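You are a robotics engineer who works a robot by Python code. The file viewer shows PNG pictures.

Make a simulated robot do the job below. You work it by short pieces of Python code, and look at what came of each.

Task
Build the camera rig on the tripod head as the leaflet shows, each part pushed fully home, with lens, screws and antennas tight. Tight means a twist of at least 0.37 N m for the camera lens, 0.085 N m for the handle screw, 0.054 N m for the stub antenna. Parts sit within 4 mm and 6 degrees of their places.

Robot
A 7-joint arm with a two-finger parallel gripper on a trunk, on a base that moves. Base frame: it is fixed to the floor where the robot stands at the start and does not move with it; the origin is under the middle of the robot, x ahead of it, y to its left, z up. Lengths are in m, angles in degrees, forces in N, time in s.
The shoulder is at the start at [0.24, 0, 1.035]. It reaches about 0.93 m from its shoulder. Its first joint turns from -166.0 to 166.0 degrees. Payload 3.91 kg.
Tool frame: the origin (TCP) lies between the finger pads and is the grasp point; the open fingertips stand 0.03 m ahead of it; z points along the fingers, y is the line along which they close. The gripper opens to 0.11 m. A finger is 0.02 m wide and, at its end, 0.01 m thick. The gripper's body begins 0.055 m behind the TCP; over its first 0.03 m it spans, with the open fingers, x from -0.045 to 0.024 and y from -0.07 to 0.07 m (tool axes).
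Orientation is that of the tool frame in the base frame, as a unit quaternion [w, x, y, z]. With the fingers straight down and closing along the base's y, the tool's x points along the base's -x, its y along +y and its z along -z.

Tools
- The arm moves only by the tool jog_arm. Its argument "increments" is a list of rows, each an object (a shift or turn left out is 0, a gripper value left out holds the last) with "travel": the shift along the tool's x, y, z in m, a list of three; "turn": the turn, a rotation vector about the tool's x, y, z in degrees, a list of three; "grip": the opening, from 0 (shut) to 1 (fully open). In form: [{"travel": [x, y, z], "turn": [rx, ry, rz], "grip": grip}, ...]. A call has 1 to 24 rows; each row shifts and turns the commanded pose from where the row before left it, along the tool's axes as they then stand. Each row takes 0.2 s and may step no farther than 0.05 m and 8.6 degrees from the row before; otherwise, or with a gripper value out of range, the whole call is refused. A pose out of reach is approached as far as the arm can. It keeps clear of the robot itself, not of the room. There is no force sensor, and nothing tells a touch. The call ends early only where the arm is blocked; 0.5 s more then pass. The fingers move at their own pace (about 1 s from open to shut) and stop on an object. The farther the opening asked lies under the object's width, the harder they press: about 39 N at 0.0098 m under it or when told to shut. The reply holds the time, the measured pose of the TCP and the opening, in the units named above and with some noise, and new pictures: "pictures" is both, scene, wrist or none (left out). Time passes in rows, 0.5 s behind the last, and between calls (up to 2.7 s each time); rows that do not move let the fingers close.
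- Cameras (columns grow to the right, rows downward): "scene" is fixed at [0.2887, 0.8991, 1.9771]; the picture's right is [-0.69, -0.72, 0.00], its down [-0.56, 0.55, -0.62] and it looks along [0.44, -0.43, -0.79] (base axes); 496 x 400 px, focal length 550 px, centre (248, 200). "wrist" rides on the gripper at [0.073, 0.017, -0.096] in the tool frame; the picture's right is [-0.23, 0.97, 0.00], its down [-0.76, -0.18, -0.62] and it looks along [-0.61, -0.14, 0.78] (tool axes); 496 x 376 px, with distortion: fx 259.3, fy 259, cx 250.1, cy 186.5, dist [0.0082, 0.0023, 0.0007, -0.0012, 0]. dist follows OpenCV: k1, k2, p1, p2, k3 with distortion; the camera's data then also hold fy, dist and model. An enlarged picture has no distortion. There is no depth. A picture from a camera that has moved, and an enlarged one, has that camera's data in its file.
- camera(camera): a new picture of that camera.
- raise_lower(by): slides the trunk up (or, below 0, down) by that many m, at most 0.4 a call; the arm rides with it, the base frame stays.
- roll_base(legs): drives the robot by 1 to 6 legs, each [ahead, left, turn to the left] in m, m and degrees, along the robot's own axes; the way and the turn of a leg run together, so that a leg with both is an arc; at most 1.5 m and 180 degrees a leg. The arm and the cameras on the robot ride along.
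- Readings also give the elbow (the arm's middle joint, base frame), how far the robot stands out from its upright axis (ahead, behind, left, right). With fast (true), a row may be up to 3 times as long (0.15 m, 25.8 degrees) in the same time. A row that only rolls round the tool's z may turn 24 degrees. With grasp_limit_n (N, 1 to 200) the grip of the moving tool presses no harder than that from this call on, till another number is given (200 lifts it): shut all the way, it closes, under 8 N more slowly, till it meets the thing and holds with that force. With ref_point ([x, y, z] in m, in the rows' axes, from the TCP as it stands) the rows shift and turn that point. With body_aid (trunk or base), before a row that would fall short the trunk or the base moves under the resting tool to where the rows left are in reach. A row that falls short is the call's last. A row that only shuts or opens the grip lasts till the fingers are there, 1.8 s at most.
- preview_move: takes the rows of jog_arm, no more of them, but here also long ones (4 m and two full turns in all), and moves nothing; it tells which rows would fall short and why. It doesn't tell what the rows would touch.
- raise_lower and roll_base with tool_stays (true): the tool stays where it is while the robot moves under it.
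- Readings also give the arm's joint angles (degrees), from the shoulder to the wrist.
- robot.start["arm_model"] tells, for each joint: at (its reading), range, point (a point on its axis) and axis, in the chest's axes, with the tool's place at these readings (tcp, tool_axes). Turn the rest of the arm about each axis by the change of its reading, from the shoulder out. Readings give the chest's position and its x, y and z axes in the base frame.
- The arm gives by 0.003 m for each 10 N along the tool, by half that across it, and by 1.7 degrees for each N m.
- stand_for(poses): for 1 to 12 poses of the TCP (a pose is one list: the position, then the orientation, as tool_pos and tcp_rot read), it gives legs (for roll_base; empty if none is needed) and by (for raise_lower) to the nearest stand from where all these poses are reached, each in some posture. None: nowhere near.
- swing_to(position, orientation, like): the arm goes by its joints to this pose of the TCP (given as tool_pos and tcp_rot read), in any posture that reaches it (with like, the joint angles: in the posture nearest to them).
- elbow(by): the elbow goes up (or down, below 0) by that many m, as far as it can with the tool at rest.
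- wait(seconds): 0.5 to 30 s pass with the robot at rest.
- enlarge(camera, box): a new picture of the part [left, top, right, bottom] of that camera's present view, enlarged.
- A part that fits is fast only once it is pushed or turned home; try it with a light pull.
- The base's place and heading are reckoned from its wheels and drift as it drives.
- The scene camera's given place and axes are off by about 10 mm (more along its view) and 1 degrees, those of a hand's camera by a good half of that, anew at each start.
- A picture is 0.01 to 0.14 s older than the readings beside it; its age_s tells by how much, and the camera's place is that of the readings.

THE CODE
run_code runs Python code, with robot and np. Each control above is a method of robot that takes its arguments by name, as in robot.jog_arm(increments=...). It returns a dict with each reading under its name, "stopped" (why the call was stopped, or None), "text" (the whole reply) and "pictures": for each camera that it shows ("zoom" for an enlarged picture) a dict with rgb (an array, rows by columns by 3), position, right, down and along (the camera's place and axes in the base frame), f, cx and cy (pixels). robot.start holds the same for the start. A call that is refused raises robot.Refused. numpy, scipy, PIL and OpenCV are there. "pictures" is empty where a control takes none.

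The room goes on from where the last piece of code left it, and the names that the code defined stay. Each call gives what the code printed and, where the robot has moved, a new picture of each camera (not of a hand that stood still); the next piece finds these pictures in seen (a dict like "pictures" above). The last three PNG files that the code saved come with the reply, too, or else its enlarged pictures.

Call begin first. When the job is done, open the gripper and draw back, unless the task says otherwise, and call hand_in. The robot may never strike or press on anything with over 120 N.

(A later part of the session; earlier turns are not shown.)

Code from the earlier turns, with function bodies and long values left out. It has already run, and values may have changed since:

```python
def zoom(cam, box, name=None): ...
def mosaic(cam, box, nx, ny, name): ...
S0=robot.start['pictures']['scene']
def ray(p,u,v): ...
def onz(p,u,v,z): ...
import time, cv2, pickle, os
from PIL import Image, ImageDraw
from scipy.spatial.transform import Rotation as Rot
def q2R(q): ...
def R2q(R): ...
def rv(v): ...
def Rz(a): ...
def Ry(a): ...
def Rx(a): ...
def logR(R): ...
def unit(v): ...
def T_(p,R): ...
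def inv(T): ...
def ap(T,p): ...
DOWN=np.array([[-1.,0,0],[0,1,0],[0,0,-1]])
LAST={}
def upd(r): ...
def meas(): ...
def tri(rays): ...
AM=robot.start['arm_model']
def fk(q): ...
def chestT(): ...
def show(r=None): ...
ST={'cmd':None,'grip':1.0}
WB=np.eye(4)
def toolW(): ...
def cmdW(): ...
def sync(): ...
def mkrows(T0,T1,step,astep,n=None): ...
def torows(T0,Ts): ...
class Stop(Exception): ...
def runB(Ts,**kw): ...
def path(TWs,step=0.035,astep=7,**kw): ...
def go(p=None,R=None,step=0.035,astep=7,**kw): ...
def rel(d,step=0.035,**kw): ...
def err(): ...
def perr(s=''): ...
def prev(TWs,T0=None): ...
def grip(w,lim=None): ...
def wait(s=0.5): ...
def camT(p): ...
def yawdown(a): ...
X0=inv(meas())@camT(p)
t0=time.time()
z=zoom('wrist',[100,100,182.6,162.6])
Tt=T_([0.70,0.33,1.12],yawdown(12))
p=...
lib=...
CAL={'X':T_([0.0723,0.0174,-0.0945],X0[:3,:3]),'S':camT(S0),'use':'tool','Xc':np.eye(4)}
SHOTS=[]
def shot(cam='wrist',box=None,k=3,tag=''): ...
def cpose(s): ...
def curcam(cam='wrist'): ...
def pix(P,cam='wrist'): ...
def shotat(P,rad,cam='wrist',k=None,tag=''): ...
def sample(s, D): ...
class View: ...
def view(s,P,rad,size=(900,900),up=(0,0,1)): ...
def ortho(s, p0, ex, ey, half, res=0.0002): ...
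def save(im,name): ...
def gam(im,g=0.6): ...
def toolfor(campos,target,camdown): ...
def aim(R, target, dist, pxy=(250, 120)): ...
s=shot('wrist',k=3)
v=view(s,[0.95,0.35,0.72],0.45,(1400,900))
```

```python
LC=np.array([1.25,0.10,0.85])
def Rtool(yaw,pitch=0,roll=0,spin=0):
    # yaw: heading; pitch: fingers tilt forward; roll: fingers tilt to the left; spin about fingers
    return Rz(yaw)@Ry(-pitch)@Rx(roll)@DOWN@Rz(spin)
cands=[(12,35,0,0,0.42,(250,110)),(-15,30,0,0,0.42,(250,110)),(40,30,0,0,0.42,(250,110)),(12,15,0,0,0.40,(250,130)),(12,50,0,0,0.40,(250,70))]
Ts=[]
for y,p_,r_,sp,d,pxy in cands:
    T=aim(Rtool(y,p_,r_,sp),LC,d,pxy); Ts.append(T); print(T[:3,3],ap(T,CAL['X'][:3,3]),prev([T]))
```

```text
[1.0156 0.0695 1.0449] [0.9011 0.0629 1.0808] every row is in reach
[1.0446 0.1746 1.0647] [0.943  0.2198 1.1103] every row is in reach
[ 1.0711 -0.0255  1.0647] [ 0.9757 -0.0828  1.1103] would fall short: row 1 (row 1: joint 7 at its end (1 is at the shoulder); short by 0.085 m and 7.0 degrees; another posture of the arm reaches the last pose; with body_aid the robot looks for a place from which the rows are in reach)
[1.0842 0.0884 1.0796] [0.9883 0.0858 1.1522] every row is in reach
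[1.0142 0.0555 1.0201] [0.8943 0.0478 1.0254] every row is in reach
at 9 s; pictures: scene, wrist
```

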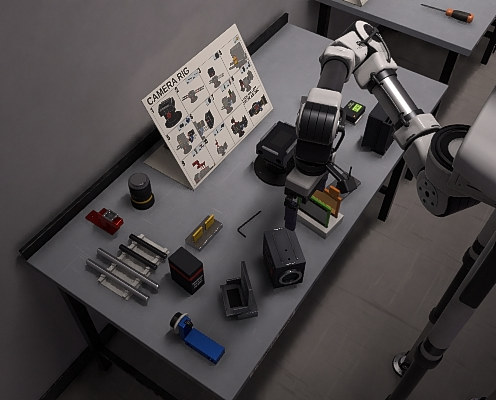

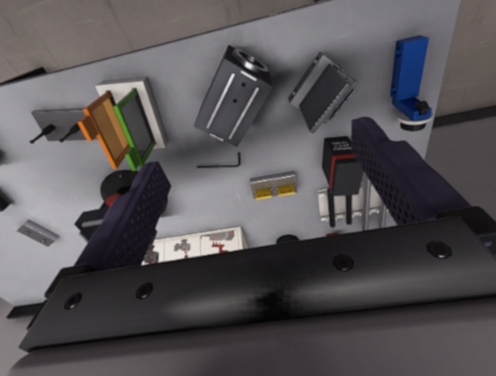

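```python
path([Ts[0]]); wait(0.7); perr(); show()
s=shot('wrist',k=3,tag='cal'); CALS=[s]
v=view(s,LC,0.3,(1400,1000)); save(v.draw(0.8),'a.png')
```

```text
pos [1.0166 0.0711 1.0446] err mm [ 1.   1.6 -0.3] deg [-0.22  0.11 -0.27] w 0.11 J [80, 85, -74, 124, -109, 80, -138]
t 12.6 pos [1.0166, 0.0711, 1.0446] q [0.298, -0.098, 0.949, 0.029] w 0.11 stopped None
  J [80.0, 84.9, -74.0, 123.8, -108.9, 80.4, -137.8] elbow [0.6773, -0.2167, 1.1069] base [0.2764, 0.0617, 11.4] trunk [-0.647, 0.035]
at 13 s; pictures: scene, wrist, a.png
```

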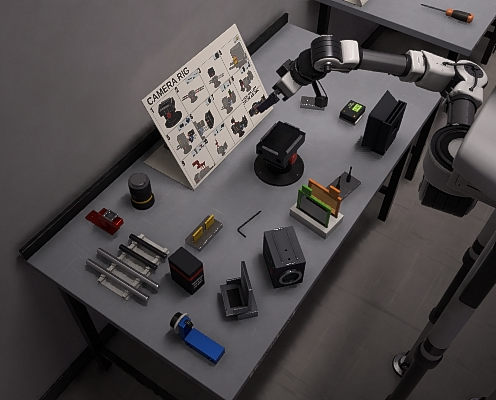

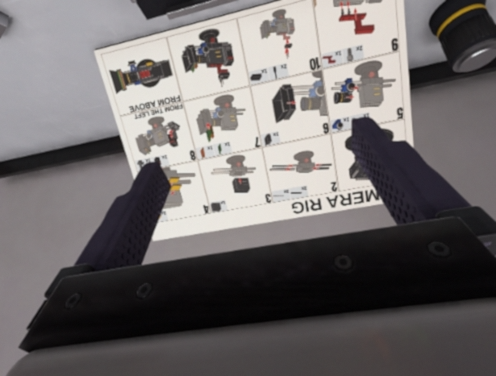

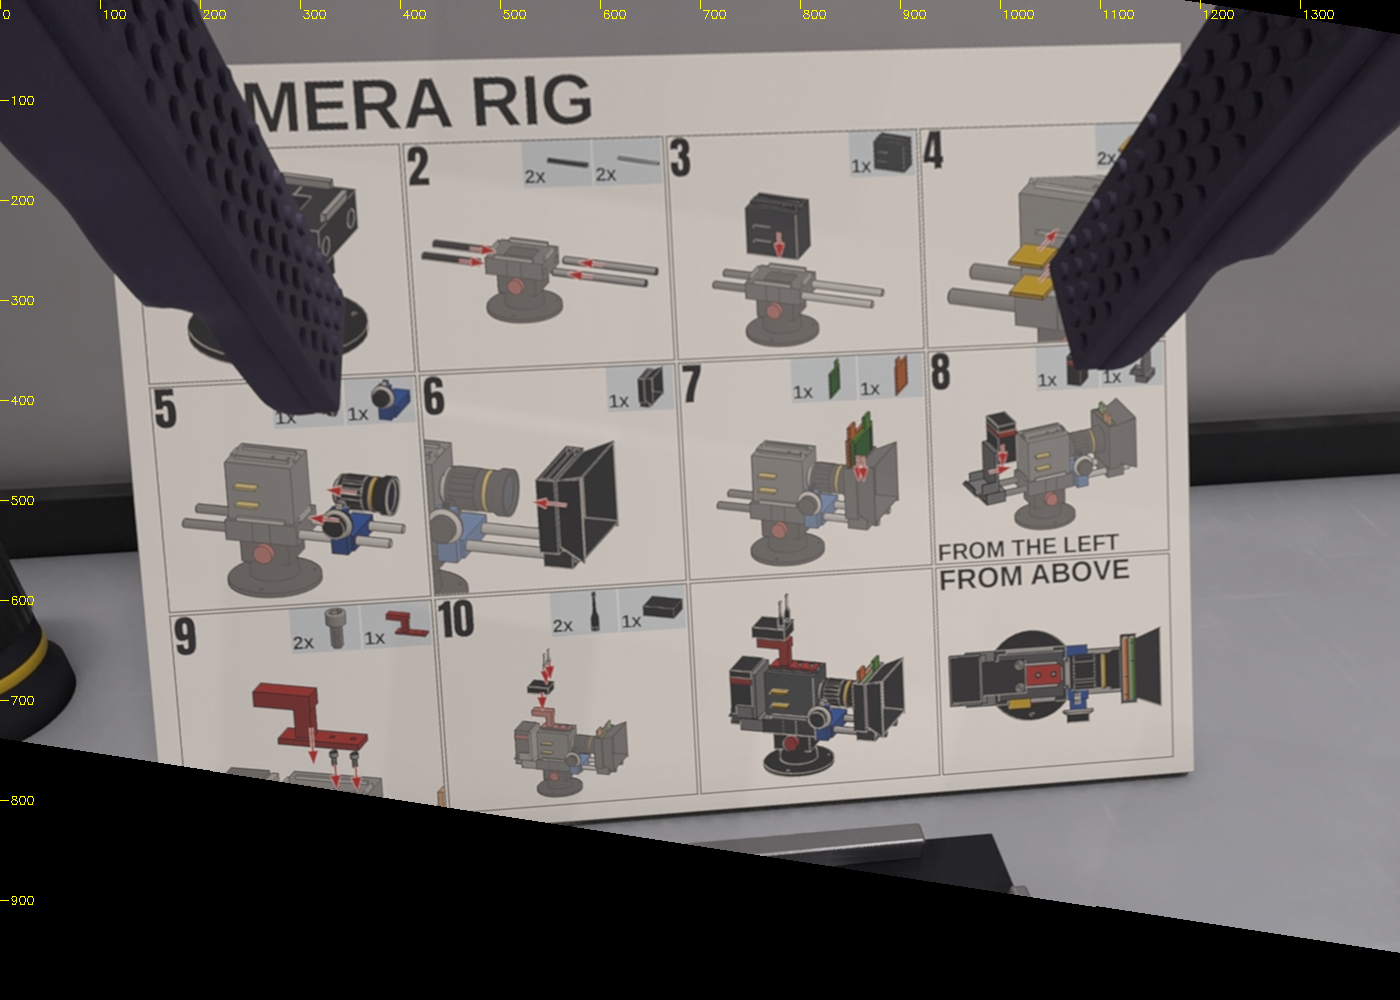

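```python
r=upd(robot.elbow(by=0.15)); show(); perr()
wait(0.7); CALS.append(shot('wrist',k=3,tag='cal'))
def trygo(T,step=0.04,astep=8):
    t=prev([T])
    if not t.startswith('every'): print('SKIP',t); return False
    path([T],step,astep); return True
cands=[(-15,30,0,0,0.42,(250,110)),(-35,20,0,0,0.42,(250,110)),(12,15,0,0,0.40,(250,130)),(40,25,0,0,0.42,(250,110)),(12,30,0,-35,0.40,(250,110)),(12,30,0,35,0.40,(250,110)),(12,48,0,0,0.42,(250,70))]
for y,p_,r_,sp,d,pxy in cands:
    T=aim(Rtool(y,p_,r_,sp),LC,d,pxy)
    if trygo(T):
        wait(0.8); perr(); CALS.append(shot('wrist',k=3,tag='cal'))
```

```text
t 14.1 pos [1.0166, 0.0709, 1.0442] q [0.298, -0.098, 0.949, 0.03] w 0.11 stopped None
  J [84.1, 109.9, -87.4, 123.9, -97.6, 55.5, -131.5] elbow [0.6472, -0.2064, 1.2576] base [0.2763, 0.0617, 11.4] trunk [-0.647, 0.035]
 pos [1.0166 0.0709 1.0442] err mm [ 1.   1.4 -0.7] deg [-0.11  0.12 -0.23] w 0.11 J [84, 110, -87, 124, -98, 56, -132]
 pos [1.0473 0.1762 1.065 ] err mm [2.7 1.6 0.3] deg [ 0.1  -0.08 -0.09] w 0.11 J [58, 108, -86, 113, -101, 83, -95]
 pos [1.1151 0.2183 1.0978] err mm [-0.6  1.2 -1.4] deg [-0.24 -0.09 -0.02] w 0.11 J [39, 110, -88, 83, -91, 94, -90]
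 pos [1.0871 0.0899 1.0787] err mm [ 2.9  1.5 -0.9] deg [0.01 0.09 0.16] w 0.11 J [63, 102, -80, 94, -85, 86, -148]
SKIP would fall short: row 1 (row 1: joint 7 at its end (1 is at the shoulder); short by 0.039 m and 11.0 degrees; another posture of the arm reaches the last pose; with body_aid the robot looks for a place from which the rows are in reach)
SKIP would fall short: row 1 (row 1: joint 7 at its end (1 is at the shoulder); short by 0.016 m and 9.0 degrees; another posture of the arm reaches the last pose; with body_aid the robot looks for a place from which the rows are in reach)
 pos [1.0618 0.1167 1.0604] err mm [ 1.6 -0.7 -3.5] deg [ 0.22 -0.01 -0.  ] w 0.11 J [70, 98, -79, 112, -99, 75, -100]
 pos [1.0039 0.0562 1.0361] err mm [ 1.2  2.  -1.6] deg [ 0.22  0.1  -0.09] w 0.11 J [92, 94, -84, 133, -119, 57, -128]
at 26 s; pictures: scene, wrist, 173_zoom.png, 174_zoom.png, 175_zoom.png
```

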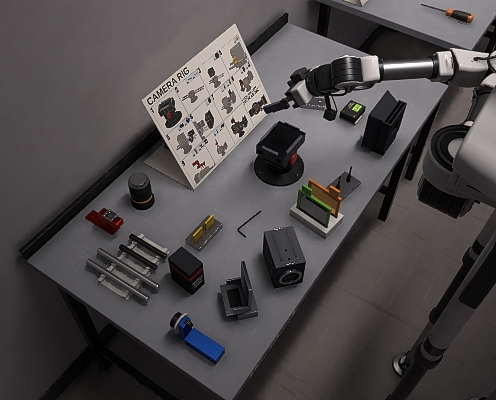

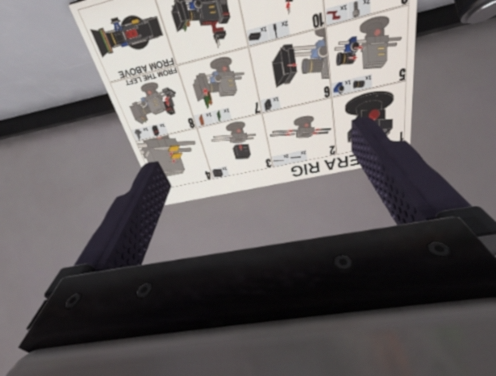

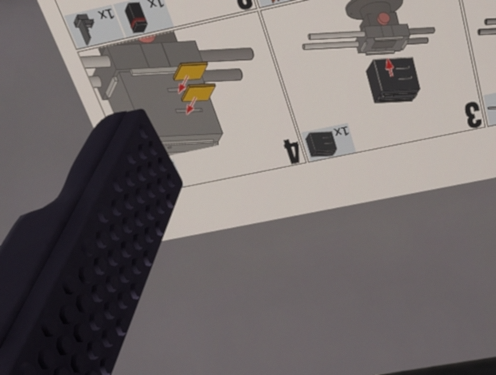

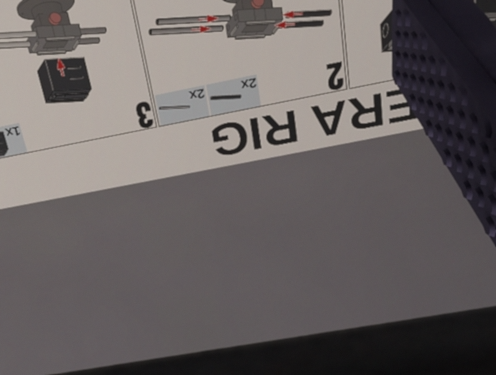

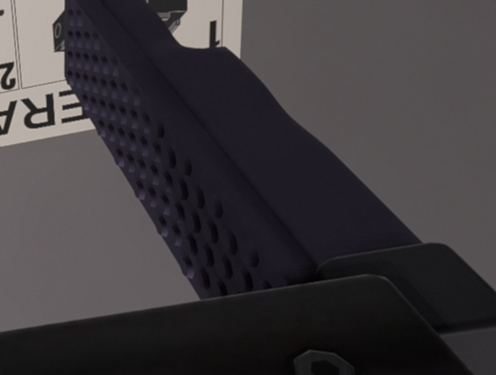

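```python
PB=np.array([1.138,0.3001,0.72]); PR=np.array([1.2194,-0.1183,0.72])
# rough leaflet top corners from scene+wrist
v=view(CALS[0],LC,0.3,(1400,1000))
TR,e=tri([v.ray(1180,43),ray(S0,135+601/6,20+21/6)]); BR,e2=tri([v.ray(1193,771),ray(S0,135+830/6,20+535/6)]); print(TR,e,BR,e2)
lex=unit(PR-PB); ley=unit(TR-BR); ley=unit(ley-lex*(ley@lex)); ln=np.cross(lex,ley); print(lex,ley,ln,np.linalg.norm(TR-BR))
LW=0.426; LH=np.linalg.norm(TR-BR)
def LP(a,b): return BR+lex*(a-1)*LW+ley*b*LH
CL=[]
for (a,b,yaw) in [(0.78,0.33,-5),(0.27,0.33,0),(0.27,0.68,0),(0.75,0.68,-5)]:
    T=aim(Rtool(yaw,22),LP(a,b),0.31,(250,100)); print(T[:3,3],ap(T,CAL['X'][:3,3]),(T[:3,3]-BR)@ln,prev([T])); CL.append(T)
```

```text
[ 1.3465 -0.077   1.0136] [0.007601629204915516, 0.007601629204915468] [ 1.232  -0.1305  0.7154] [0.00850762337831776, 0.008507623378317593]
[ 0.191  -0.9816  0.    ] [0.3733 0.0726 0.9249] [-0.9079 -0.1766  0.3803] 0.3238392031223001
[ 1.1524 -0.0148  0.985 ] [1.0519 0.0115 1.0455] 0.15429344520568256 every row is in reach
[1.1099 0.1895 0.985 ] [1.0075 0.2069 1.0455] 0.1567814187053396 every row is in reach
[1.1522 0.1978 1.0898] [1.0498 0.2152 1.1503] 0.15678141870533968 every row is in reach
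[1.1923 0.006  1.0898] [1.0918 0.0322 1.1503] 0.1542934452056826 every row is in reach
at 26 s; pictures: scene, wrist
```

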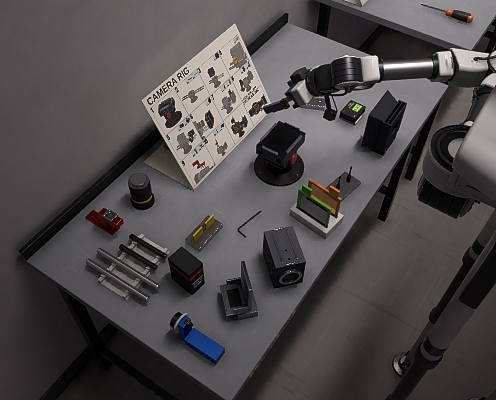

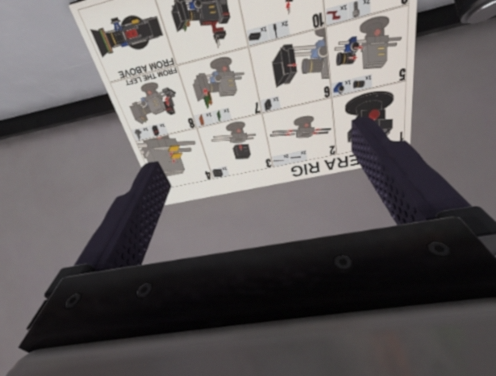

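```python
CU=[]
for T in CL:
    if trygo(T):
        wait(0.8); perr(); s=shot('wrist',box=[100,0,400,215],k=5,tag='cal'); CALS.append(s); CU.append(s)
for s,(a,b),n in zip(CU,[(0.75,0.30),(0.27,0.30),(0.27,0.68)],['a.png','b.png','c.png']):
    save(gam(ortho(s,LP(a,b),lex,ley,(0.12,0.11),0.00017),0.75),n)
```

```text
pos [ 1.1537 -0.0124  0.9851] err mm [1.3 2.4 0.1] deg [-0.12 -0.03  0.19] w 0.11 J [66, 97, -92, 86, -97, 71, -141]
 pos [1.1099 0.1913 0.9848] err mm [-0.   1.8 -0.2] deg [0.  0.1 0. ] w 0.11 J [51, 100, -93, 97, -100, 74, -119]
 pos [1.1514 0.1983 1.0926] err mm [-0.8  0.5  2.8] deg [-0.   0.1 -0. ] w 0.11 J [45, 106, -86, 83, -92, 82, -129]
 pos [1.1919 0.0053 1.0879] err mm [-0.4 -0.7 -1.9] deg [0.16 0.18 0.01] w 0.11 J [57, 103, -86, 71, -90, 80, -148]
at 34 s; pictures: scene, wrist, a.png, b.png, c.png
```

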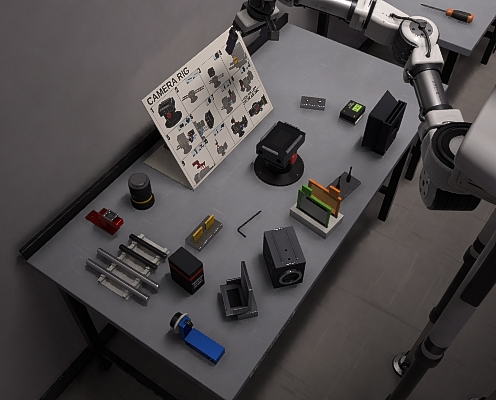

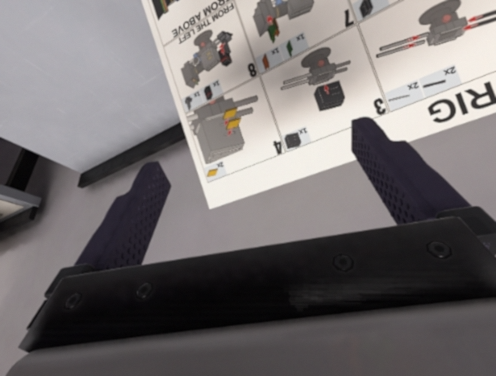

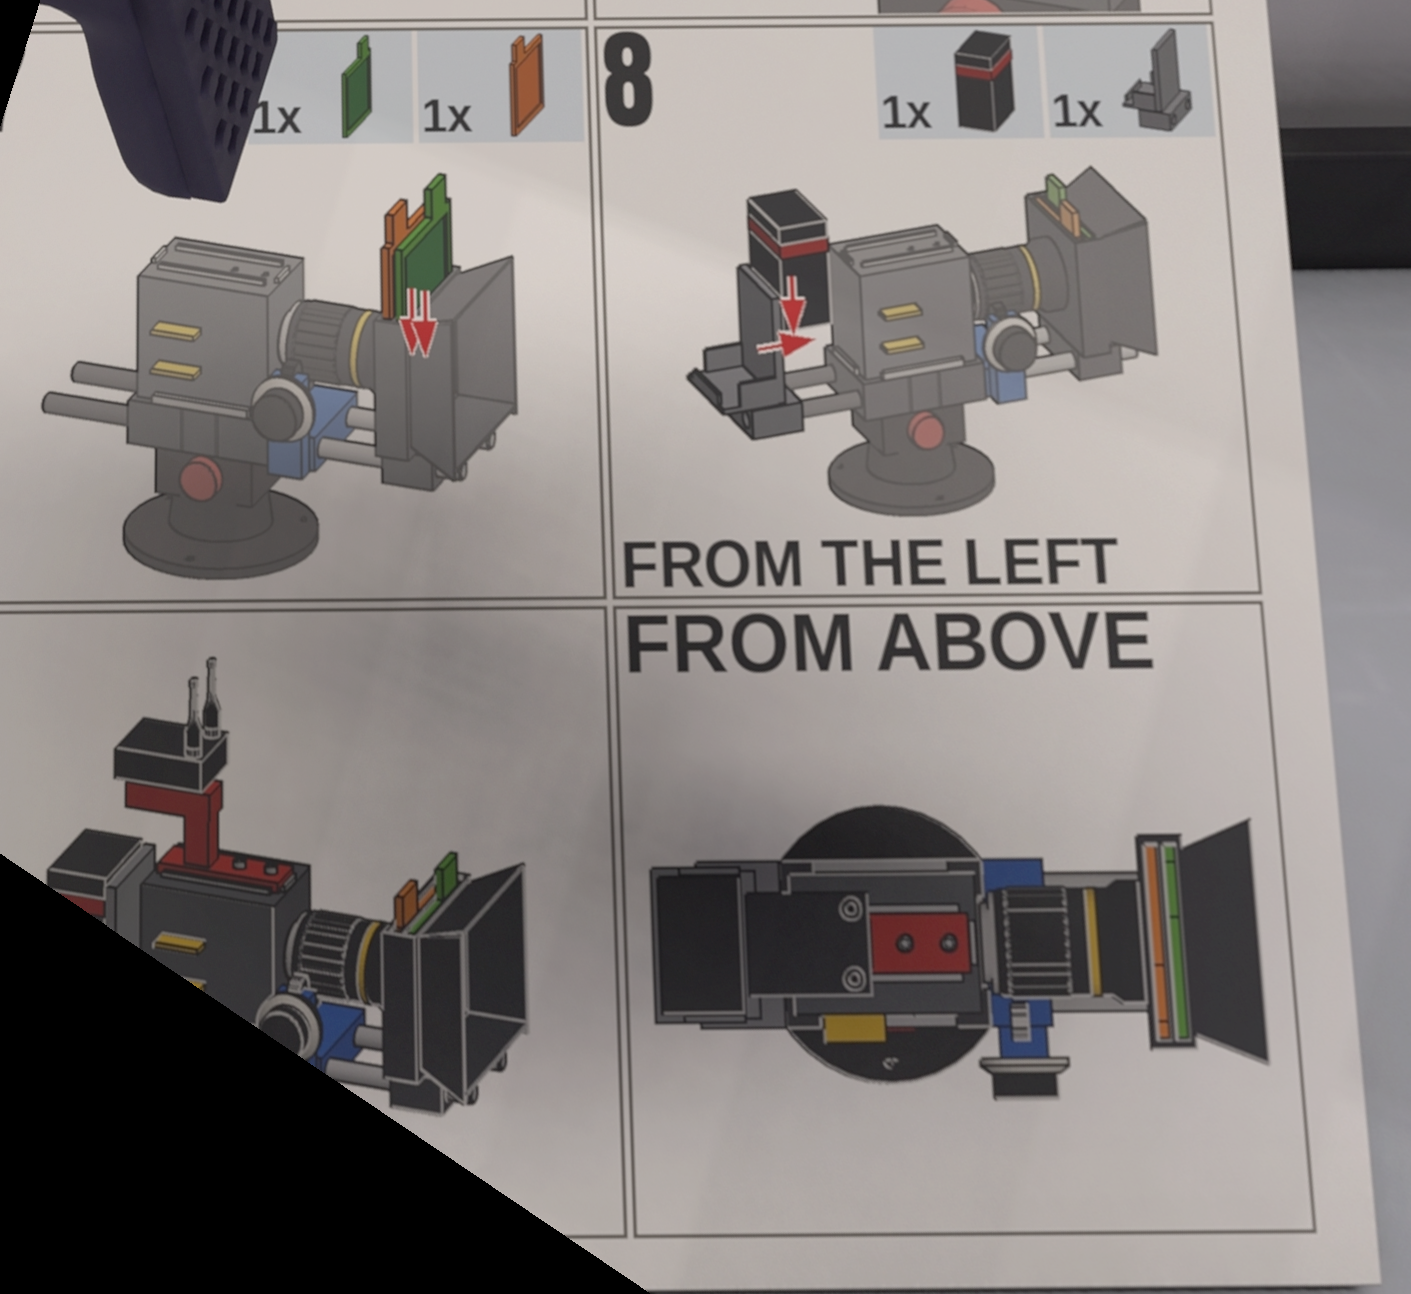

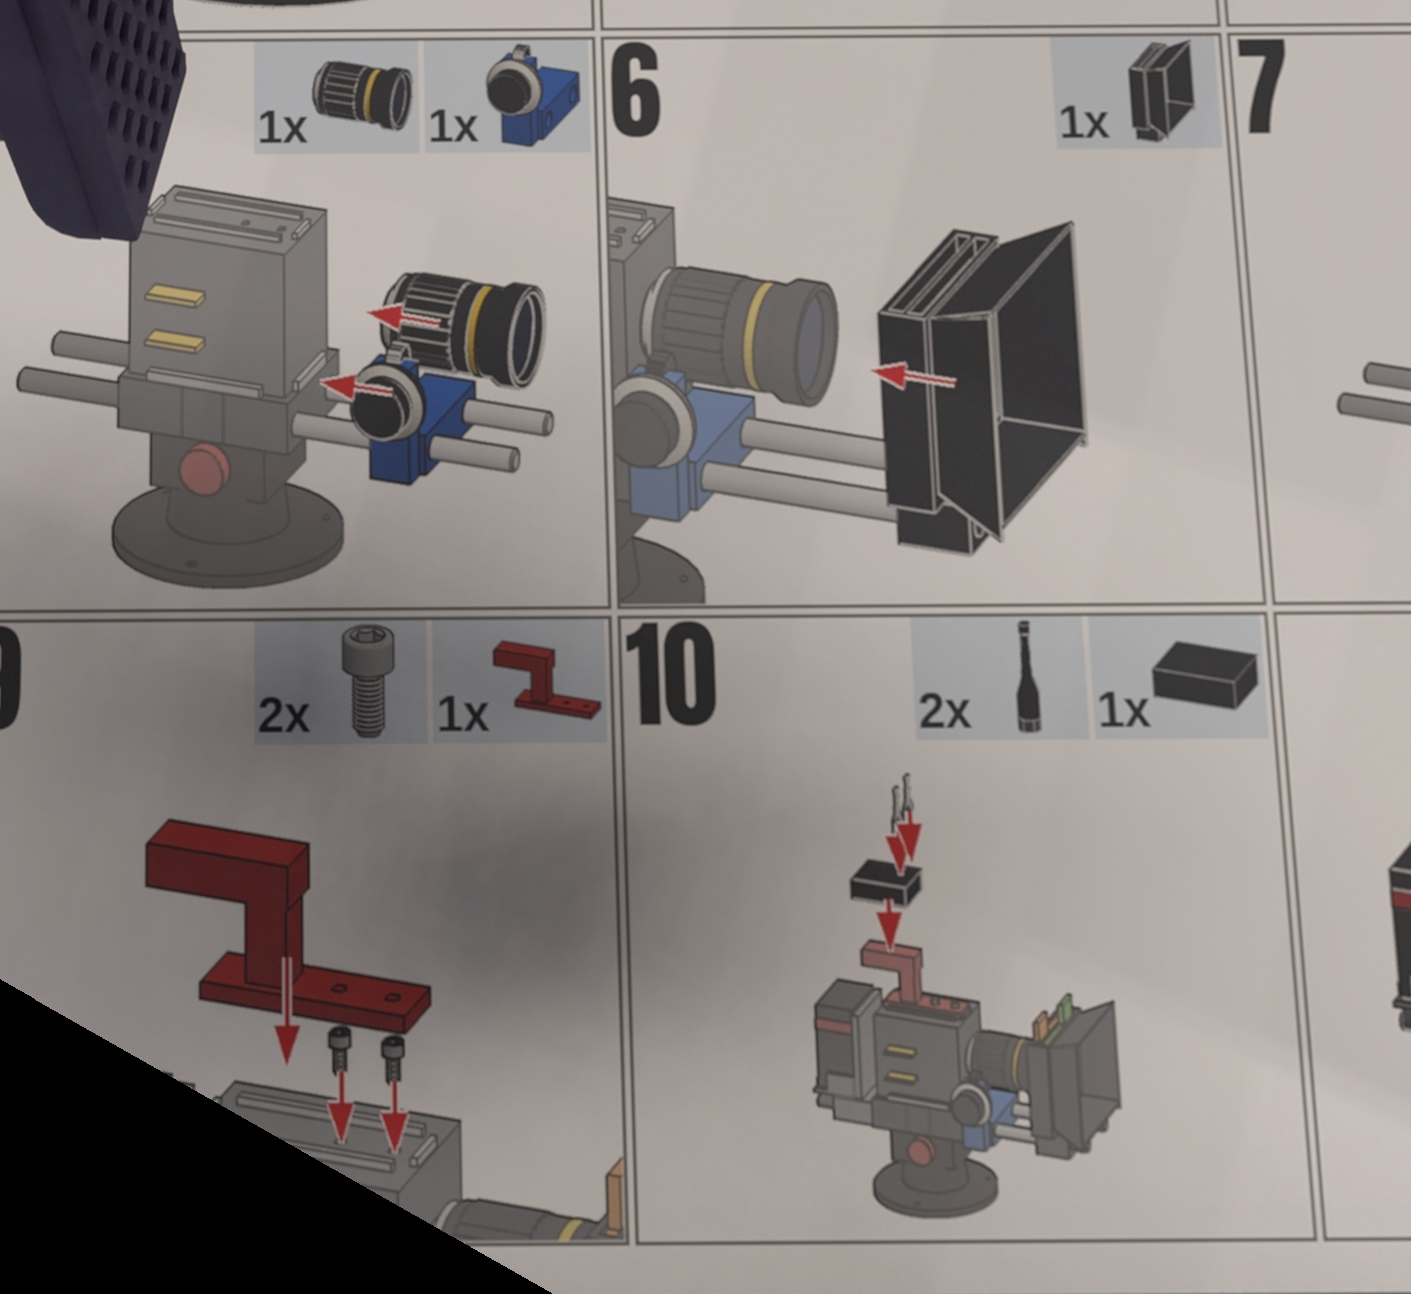

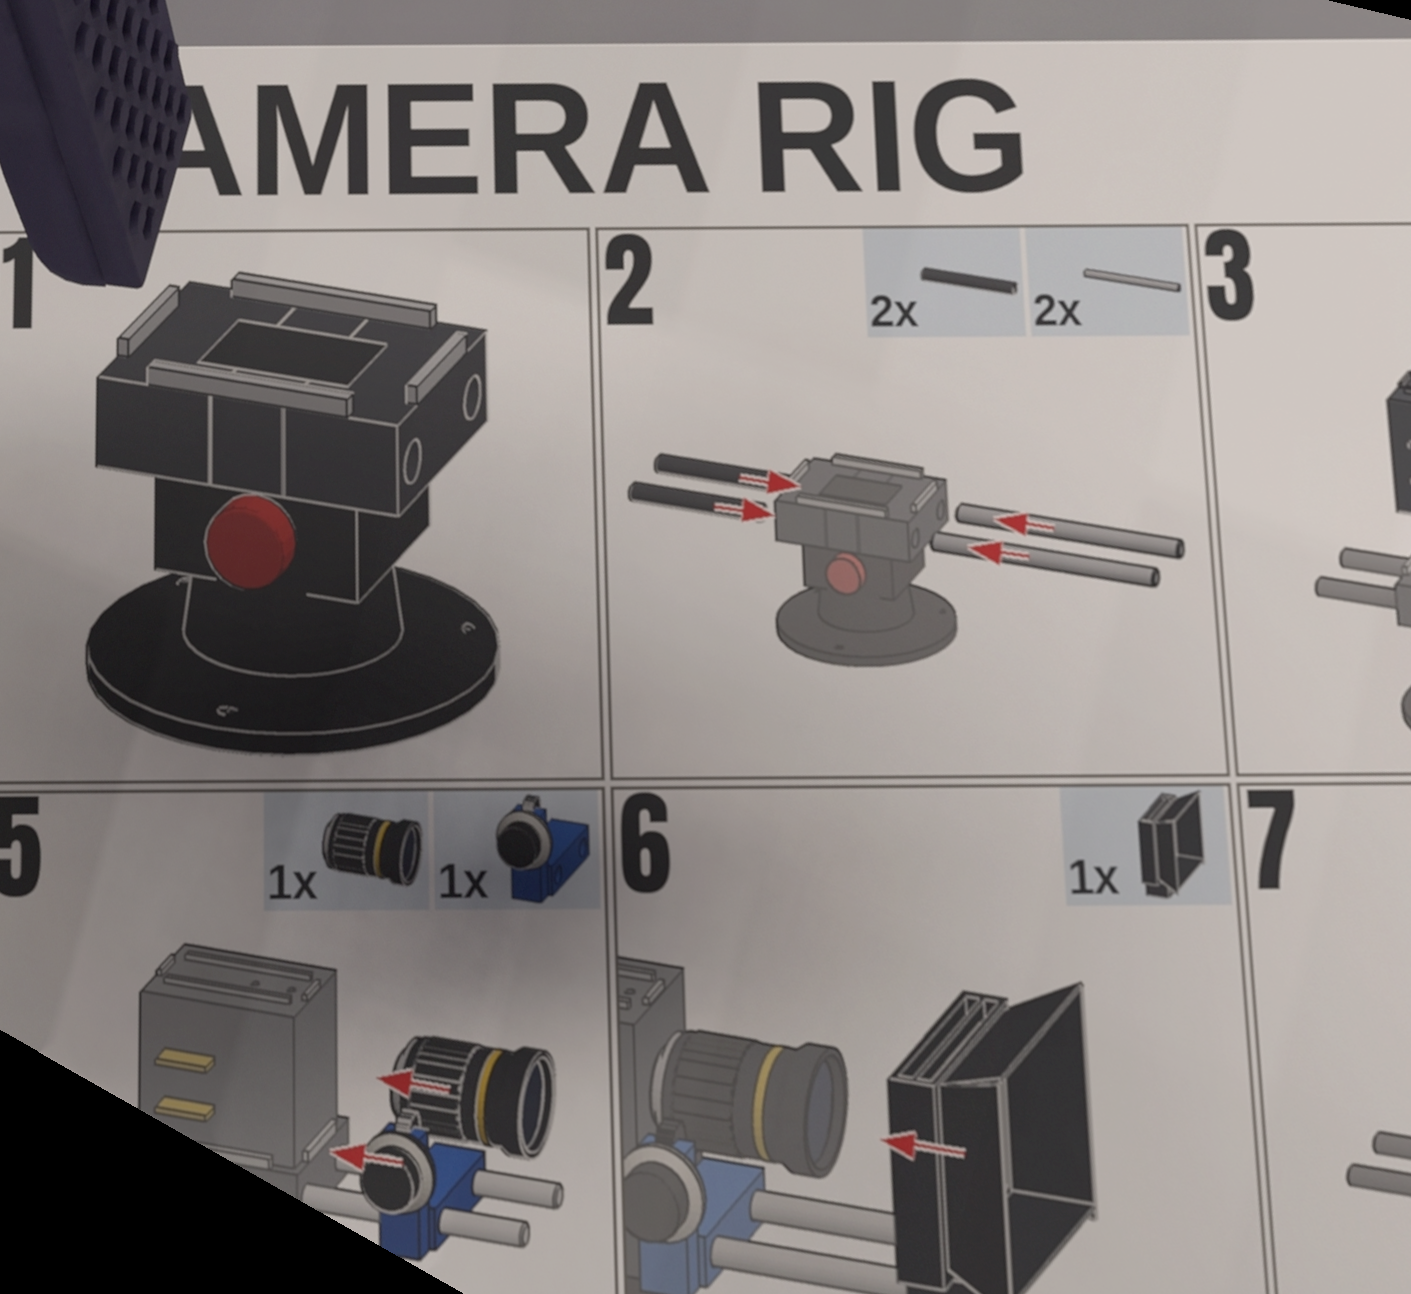

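```python
from scipy.optimize import least_squares
res=0.0003; half=(0.225,0.175); LO=LP(0.5,0.5)
def gray(im): return cv2.cvtColor(im,cv2.COLOR_RGB2GRAY)
sift=cv2.SIFT_create(6000)
def norm(g):
    g=g.astype(np.float32); m=cv2.GaussianBlur(g,(0,0),25)+5
    return np.clip(g/m*140,0,255).astype(np.uint8)
ORT=[norm(gray(ortho(s,LO,lex,ley,half,res))) for s in CALS]
ref=ORT[4]; kr,dr=sift.detectAndCompute(ref,None)
bf=cv2.BFMatcher()
def homog(o,kr,dr):
    k,d=sift.detectAndCompute(o,None)
    m=[a for a,b in bf.knnMatch(dr,d,k=2) if a.distance<0.8*b.distance]
    A=np.float32([kr[a.queryIdx].pt for a in m]); B=np.float32([k[a.trainIdx].pt for a in m])
    H,mk=cv2.findHomography(A,B,cv2.RANSAC,2.0); return H,int(mk.sum())
HS=[]; WS=[]
for o in ORT:
    H,n=homog(o,kr,dr); HS.append(H); print(n,end=' ')
    WS.append(cv2.warpPerspective(o,H,ref.shape[::-1],flags=cv2.INTER_CUBIC|cv2.WARP_INVERSE_MAP))
st=np.array(WS).astype(np.float32); st[st<1]=np.nan
REF=np.nan_to_num(np.nanmedian(st,0)).astype(np.uint8); save(REF,'a.png')
mask=np.zeros_like(REF); mask[80:-110,110:-110]=255
FP=cv2.goodFeaturesToTrack(cv2.GaussianBlur(REF,(0,0),1.5),500,0.03,18,mask=mask,blockSize=9).reshape(-1,2); print(len(FP))
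def track(s,o,H):
    w=cv2.warpPerspective(o,H,REF.shape[::-1],flags=cv2.INTER_CUBIC|cv2.WARP_INVERSE_MAP)
    q,stt,e=cv2.calcOpticalFlowPyrLK(REF,w,FP.copy(),None,winSize=(25,25),maxLevel=0)
    ok=[]
    for i,(a,b) in enumerate(zip(FP,q)):
        if not stt[i] or np.linalg.norm(a-b)>2.5: continue
        pa=cv2.getRectSubPix(REF,(25,25),tuple(map(float,a))).astype(np.float32); pb=cv2.getRectSubPix(w,(25,25),tuple(map(float,b))).astype(np.float32)
        if pb.std()>1 and np.corrcoef(pa.ravel(),pb.ravel())[0,1]>0.9: ok.append(i)
    ok=np.array(ok); qq=cv2.perspectiveTransform(q[ok][None],H)[0]
    ny,nx=o.shape
    P=LO+(qq[:,:1]+0.5-nx/2)*res*lex-(qq[:,1:]+0.5-ny/2)*res*ley
    c=ap(inv(cpose(s)),P); return ok,c[:,:2]/c[:,2:]
OBS=[track(s,o,H) for s,o,H in zip(CALS,ORT,HS)]; print([len(o[0]) for o in OBS])
```

```text
1613 1608 1243 723 3921 1369 1224 396 431 494 301 code15:21: RuntimeWarning: All-NaN slice encountered
  REF=np.nan_to_num(np.nanmedian(st,0)).astype(np.uint8); save(REF,'a.png')
500
[454, 454, 445, 410, 436, 435, 425, 201, 219, 275, 157]
at 34 s; pictures: a.png
```

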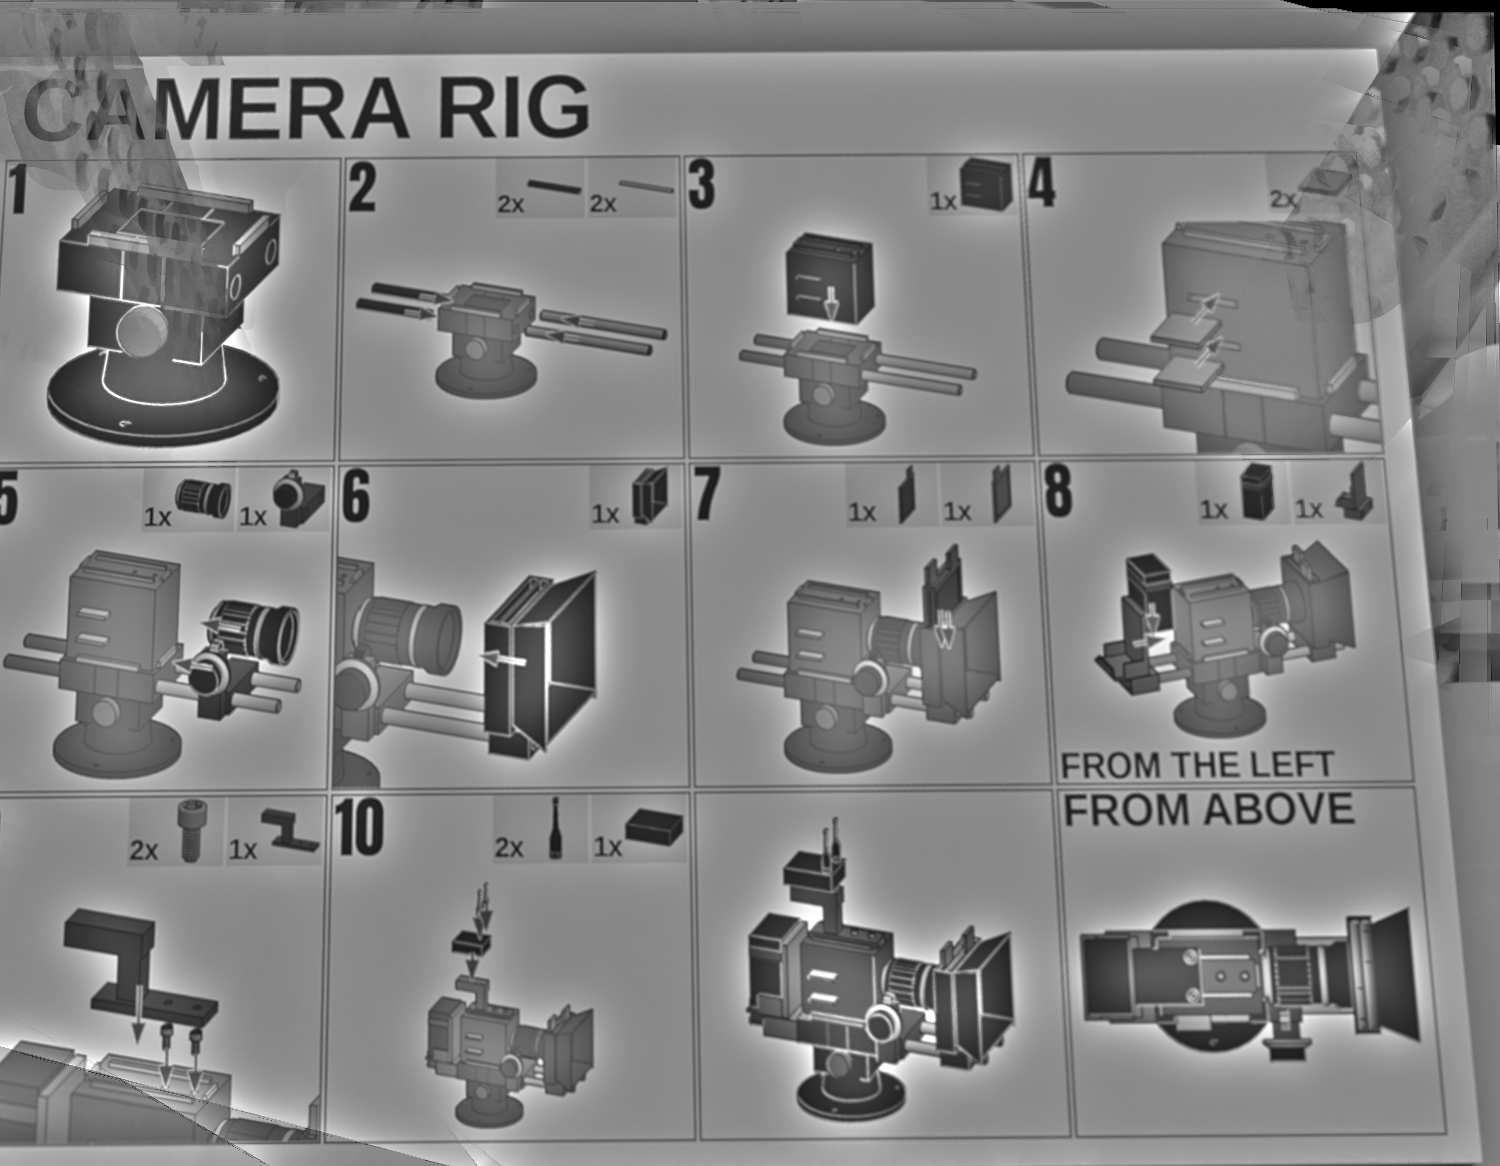

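```python
def X6(x): return T_(x[:3],rv(x[3:6]))
def to6(T): return np.r_[T[:3,3],logR(T[:3,:3])]
ny,nx=REF.shape
P0=LO+(FP[:,:1]+0.5-nx/2)*res*lex-(FP[:,1:]+0.5-ny/2)*res*ley
C4=cpose(CALS[4]); D4=ap(inv(C4),P0); D4=D4/D4[:,2:]
n4=C4[:3,:3].T@ln; d4=n4@ap(inv(C4),LO)
N=len(CALS); init=[inv(C4)@cpose(s) for s in CALS]
def unpack(x,fi):
    k=x[2:5] if fi else np.zeros(3)
    D=D4.copy(); D[:,:2]=D[:,:2]*(1+k[0])+k[1:]
    n=rv([x[0],x[1],0])@n4; pc=ap(inv(C4),LO); P=D*((n@pc)/(D@n))[:,None]
    Cs=[]; j=5
    for i in range(N):
        if i==4: Cs.append(np.eye(4))
        else: Cs.append(init[i]@X6(x[j:j+6]*[1e-3,1e-3,1e-3,1,1,1])); j+=6
    return P,Cs,k,n
def resid(x,fi):
    P,Cs,k,n=unpack(x,fi); out=[]
    for C,(ok,o) in zip(Cs,OBS):
        c=ap(inv(C),P[ok]); out.append(((c[:,:2]/c[:,2:])-(o*(1+k[0])+k[1:])).ravel()*780)
    return np.concatenate(out+[x[2:5]*1e-3])
for fi in (True,False):
    sol=least_squares(resid,np.zeros(5+6*(N-1)),args=(fi,),loss='soft_l1',f_scale=0.3,x_scale='jac')
    print(fi,np.sqrt(np.mean(sol.fun**2)),sol.x[:5])
PL,CS,k,nL=unpack(sol.x,False)
def handeye(key,X00):
    def f(x):
        X=X00@X6(x[:6]*[1e-3,1e-3,1e-3,1,1,1]); G=C4@X6(x[6:12]*[1e-3,1e-3,1e-3,1,1,1]); out=[]
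        for s,C in zip(CALS,CS):
            C2=C.copy(); C2[:3,3]*=1+x[12]; A=G@C2@inv(X); B=s[key]
            out.append(np.r_[(A[:3,3]-B[:3,3])*1000,logR(A[:3,:3]@B[:3,:3].T)*5])
        return np.array(out).ravel()
    so=least_squares(f,np.zeros(13)); r=so.fun.reshape(-1,6); r[:,3:]/=5
    print(key,so.x); print(r.round(2)); print('rms',np.sqrt((r**2).mean(0)))
    print('sd',np.sqrt(np.diag(np.linalg.inv(so.jac.T@so.jac))*np.mean(f(so.x)**2)))
    return X00@X6(so.x[:6]*[1e-3,1e-3,1e-3,1,1,1]),so
for s in CALS: s['fk']=s['chest']@fk(s['J'])[0]
for key,X00 in (('tool',CAL['X']),('given',np.eye(4)),('cmd',CAL['X']),('fk',CAL['X'])):
    X,so=handeye(key,X00); print(X[:3,3])
print(np.array([to6(inv(s['tool'])@s['given']@inv(CAL['X']))*[1e3,1e3,1e3,1,1,1] for s in CALS]).round(2))
```

```text
True 0.09186934156115249 [ 7.4601 -1.0417  0.0001 -0.0003  0.0003]
False 0.09196127088352356 [ 7.4731 -1.0274 -0.     -0.     -0.    ]
tool [-2.6483 -0.993  -9.2531  0.2539  0.1571  0.2909 -3.0529 -0.6727 -8.989   0.2271  0.0817  0.296  -0.0526]
[[ 0.36 -0.24 -0.51  0.03  0.07  0.03]
 [ 0.38 -0.21 -0.49 -0.    0.04 -0.1 ]
 [-0.49  0.22 -0.6   0.01 -0.07  0.1 ]
 [-0.32 -0.32 -0.03 -0.    0.05 -0.04]
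 [ 0.44 -0.59  0.11 -0.04 -0.02 -0.06]
 [ 0.52  0.16  0.87 -0.02  0.02 -0.01]
 [-0.61  0.63  0.47  0.03 -0.05 -0.02]
 [-0.81  0.26 -0.64  0.07 -0.01 -0.01]
 [ 0.47 -0.16  0.89 -0.05  0.   -0.02]
 [-0.28  0.71 -0.9  -0.05 -0.02 -0.01]
 [ 0.35 -0.46  0.83  0.03  0.    0.18]]
rms [0.4806 0.406  0.6431 0.0362 0.0404 0.0734]
sd [0.5716 0.7649 0.7417 0.0716 0.0718 0.0655 0.5664 0.6822 0.8508 0.0712 0.0651 0.0648 0.0013]
[ 0.0793  0.0163 -0.1011]
given [-2.4913 -0.2177 -6.4086  0.3352  0.1246  0.2076 -3.7515 -0.0709 -6.3671  0.2207  0.0852  0.1878 -0.0573]
[[-0.13 -0.19  0.07 -0.05  0.06  0.  ]
 [-0.12 -0.19  0.03 -0.05  0.06  0.  ]
 [ 0.89  0.02  0.23  0.07 -0.01  0.01]
 [ 0.44 -0.2   0.14 -0.01  0.03  0.06]
 [ 0.79 -0.74 -0.25 -0.04 -0.04 -0.14]
 [-1.29 -0.05  0.24 -0.05 -0.    0.03]
 [ 0.41  0.41  0.13 -0.06 -0.07  0.09]
 [ 0.2   0.18 -0.34 -0.06  0.03 -0.02]
 [-0.53  0.21 -0.34  0.06 -0.01 -0.01]
 [-0.44  0.43 -0.11  0.03 -0.08  0.03]
 [-0.23  0.12  0.21  0.08 -0.01 -0.06]]
rms [0.6053 0.3166 0.214  0.052  0.0463 0.057 ]
sd [0.4595 0.6322 0.6172 0.0589 0.0581 0.0497 0.4568 0.5581 0.7099 0.0573 0.0528 0.0493 0.0011]
[-0.0025 -0.0002 -0.0064]
cmd [ -4.4043   2.4104 -10.8167   0.3396   0.0758   0.0892  -6.1726   2.1854 -12.7117   0.3113  -0.0041   0.1066  -0.0478]
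[[-0.08 -0.1  -0.06 -0.17  0.18 -0.18]
 [-0.15 -0.16 -0.04 -0.13  0.16 -0.17]
 [ 1.72  0.88  0.13  0.07 -0.24  0.05]
 [-0.81  0.27 -1.1  -0.36 -0.18 -0.05]
 [ 1.31 -0.52 -0.03 -0.02  0.07  0.09]
 [ 1.91 -0.99 -1.23  0.15 -0.07 -0.03]
 [-0.21  1.23 -0.23  0.25  0.05 -0.01]
 [-0.27  0.69 -0.02 -0.07 -0.1   0.2 ]
 [-0.89  0.6   0.56 -0.06  0.06 -0.01]
 [-2.09  0.69  2.19 -0.06  0.03 -0.  ]
 [-0.45 -2.6  -0.16  0.17  0.13  0.2 ]]
rms [1.1478 1.0324 0.8491 0.168  0.1314 0.1178]
sd [1.2145 1.6266 1.5743 0.1519 0.1522 0.1388 1.2037 1.4522 1.8064 0.1509 0.1381 0.1373 0.0028]
[ 0.078   0.0142 -0.1045]
fk [ -3.4198   0.4389 -10.1623   0.3052   0.2039   0.1686  -3.897    0.0861 -10.3169   0.3139   0.1092   0.166   -0.0493]
[[-0.78  0.84 -0.15  0.02  0.01  0.11]
 [-0.58 -0.12  0.47 -0.02  0.01 -0.03]
 [-0.63  0.02  0.47 -0.04  0.01  0.05]
 [-0.24  0.08  0.12 -0.09 -0.03  0.02]
 [-0.17  0.09  0.16  0.    0.04 -0.06]
 [ 1.23 -0.55 -0.84 -0.02 -0.04 -0.1 ]
 [ 1.   -0.54 -0.68 -0.04 -0.03 -0.01]
 [ 0.66 -0.49  0.84  0.02  0.03 -0.01]
 [ 0.46  1.    1.29 -0.01  0.02  0.01]
 [-0.51  0.2  -0.86  0.03  0.03 -0.02]
 [-0.45 -0.52 -0.81  0.06  0.02 -0.  ]]
rms [0.6766 0.5104 0.7033 0.0412 0.0275 0.0536]
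sd [0.6576 0.8804 0.8526 0.0823 0.0824 0.0752 0.6518 0.7859 0.9779 0.0818 0.0748 0.0744 0.0015]
[ 0.0789  0.0154 -0.1027]
[[ 0.22 -0.97  0.97 -0.11 -0.1  -0.04]
 [ 0.17 -0.93  0.94  0.   -0.12  0.05]
 [ 1.82 -0.5   0.47 -0.03 -0.21 -0.15]
 [ 0.78 -0.34  0.26  0.02 -0.13  0.05]
 [ 0.52 -0.22 -0.56 -0.01 -0.07 -0.11]
 [-1.54  0.92  0.54 -0.02 -0.09 -0.  ]
 [ 1.21 -0.56 -0.25 -0.03 -0.08  0.07]
 [ 1.21  0.36 -0.71 -0.13 -0.15 -0.02]
 [-1.01 -1.36 -1.08  0.1  -0.09 -0.08]
 [ 1.06 -0.58  0.98  0.08 -0.05 -0.04]
 [-0.21 -0.15 -0.54 -0.05 -0.11 -0.29]]
at 34 s; pictures: none, as the robot has not moved
```

```python
_pt=np.array([[0.1,0,0.1],[0.1,0,0],[0.1,0,-0.108],[0.1353,0,-0.36],[0.1,0,-0.475],[0.1,0,-0.72],[0.1,0,-0.79]]); _ax=np.array([[0,0,-1.],[0,-1,0]]*3+[[0,0,-1]]); _at=np.zeros(7)
AM=dict(AM); AM['tcp']=[0.1,0,-0.925]; AM['tool_axes']=[[-1,0,0],[0,1,0],[0,0,-1]]
def avgT(Ts,w=None):
    w=np.ones(len(Ts)) if w is None else np.array(w,float); w=w/w.sum()
    R0=Ts[0][:3,:3]
    return T_(sum(a*T[:3,3] for a,T in zip(w,Ts)),R0@rv(sum(a*logR(R0.T@T[:3,:3]) for a,T in zip(w,Ts))))
XG=avgT([inv(s['tool'])@s['given'] for s in SHOTS if s['cam']=='wrist']); print(XG)
for s in CALS:
    s['fk']=s['chest']@fk(s['J'])[0]; s['g']=s['given']@inv(XG)
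print(np.array([to6(inv(s['tool'])@s['fk'])*[1e3,1e3,1e3,1,1,1] for s in CALS]).round(2))
for s in CALS: s['fus']=avgT([s['tool'],s['g'],s['fk']],[1,1,0.7])
X,so=handeye('fus',CAL['X']); print(X); CAL['X']=X
s=CALS[-1]
s=shot('wrist',k=3); 
def toolview(s,Pt,rad,size=(900,900),up=(0,0,-1)):
    T=cpose(s)@inv(CAL['X']); return view(s,ap(T,Pt),rad,size,T[:3,:3]@np.array(up,float)),T
v,T=toolview(s,[0,0,0],0.09,(1400,800))
L=[ap(T,[[-0.01,y,-0.03],[-0.01,y,0.03],[0.01,y,0.03],[0.01,y,-0.03]]) for y in (-0.055,0.055)]
save(v.draw(0.5,L),'a.png')
```

```text
[[-0.2272 -0.7614 -0.6071  0.0728]
 [ 0.9738 -0.1777 -0.1416  0.017 ]
 [-0.     -0.6234  0.7819 -0.0942]
 [ 0.      0.      0.      1.    ]]
[[ 0.07 -1.42  0.73 -0.01  0.1   0.07]
 [ 0.39 -0.39  1.21 -0.02  0.06  0.06]
 [ 0.97  0.3   1.17 -0.07 -0.06 -0.02]
 [ 0.35 -0.03  0.56  0.04  0.07  0.05]
 [ 0.29 -0.71  0.29  0.07 -0.01 -0.01]
 [ 0.38  1.11 -1.68  0.02  0.1  -0.08]
 [ 0.37  1.29 -1.91 -0.09  0.01  0.05]
 [ 2.14  0.23  1.34 -0.03 -0.02  0.01]
 [ 1.   -0.89  0.91  0.05  0.01  0.01]
 [ 0.28  1.04  0.49  0.09 -0.03 -0.04]
 [-1.49  0.06 -0.86 -0.03 -0.   -0.19]]
fus [-3.011  -0.6042 -8.4369  0.2595  0.1792  0.2248 -3.5261 -0.3058 -8.3197  0.2449  0.0954  0.2215 -0.0536]
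[[-0.13  0.06 -0.25  0.    0.05  0.04]
 [-0.06 -0.18 -0.11 -0.02  0.04 -0.05]
 [-0.02  0.1  -0.03  0.02 -0.03  0.05]
 [-0.02 -0.18  0.07 -0.03  0.02  0.01]
 [ 0.44 -0.56  0.   -0.03 -0.01 -0.09]
 [ 0.04 -0.12  0.2  -0.03 -0.   -0.02]
 [ 0.19  0.32  0.1  -0.02 -0.05  0.02]
 [-0.07  0.03 -0.15  0.01  0.02 -0.01]
 [ 0.1   0.28  0.55  0.    0.   -0.01]
 [-0.38  0.49 -0.54 -0.   -0.03  0.  ]
 [-0.09 -0.24  0.16  0.05  0.    0.04]]
rms [0.1943 0.2846 0.2656 0.0249 0.0295 0.0403]
sd [0.2926 0.3918 0.3798 0.0367 0.0368 0.0336 0.29   0.3495 0.4357 0.0365 0.0334 0.0332 0.0007]
[[-0.229  -0.7643 -0.6029  0.0786]
 [ 0.9734 -0.1826 -0.1383  0.0158]
 [-0.0044 -0.6185  0.7858 -0.1007]
 [ 0.      0.      0.      1.    ]]
at 34 s; pictures: a.png
```

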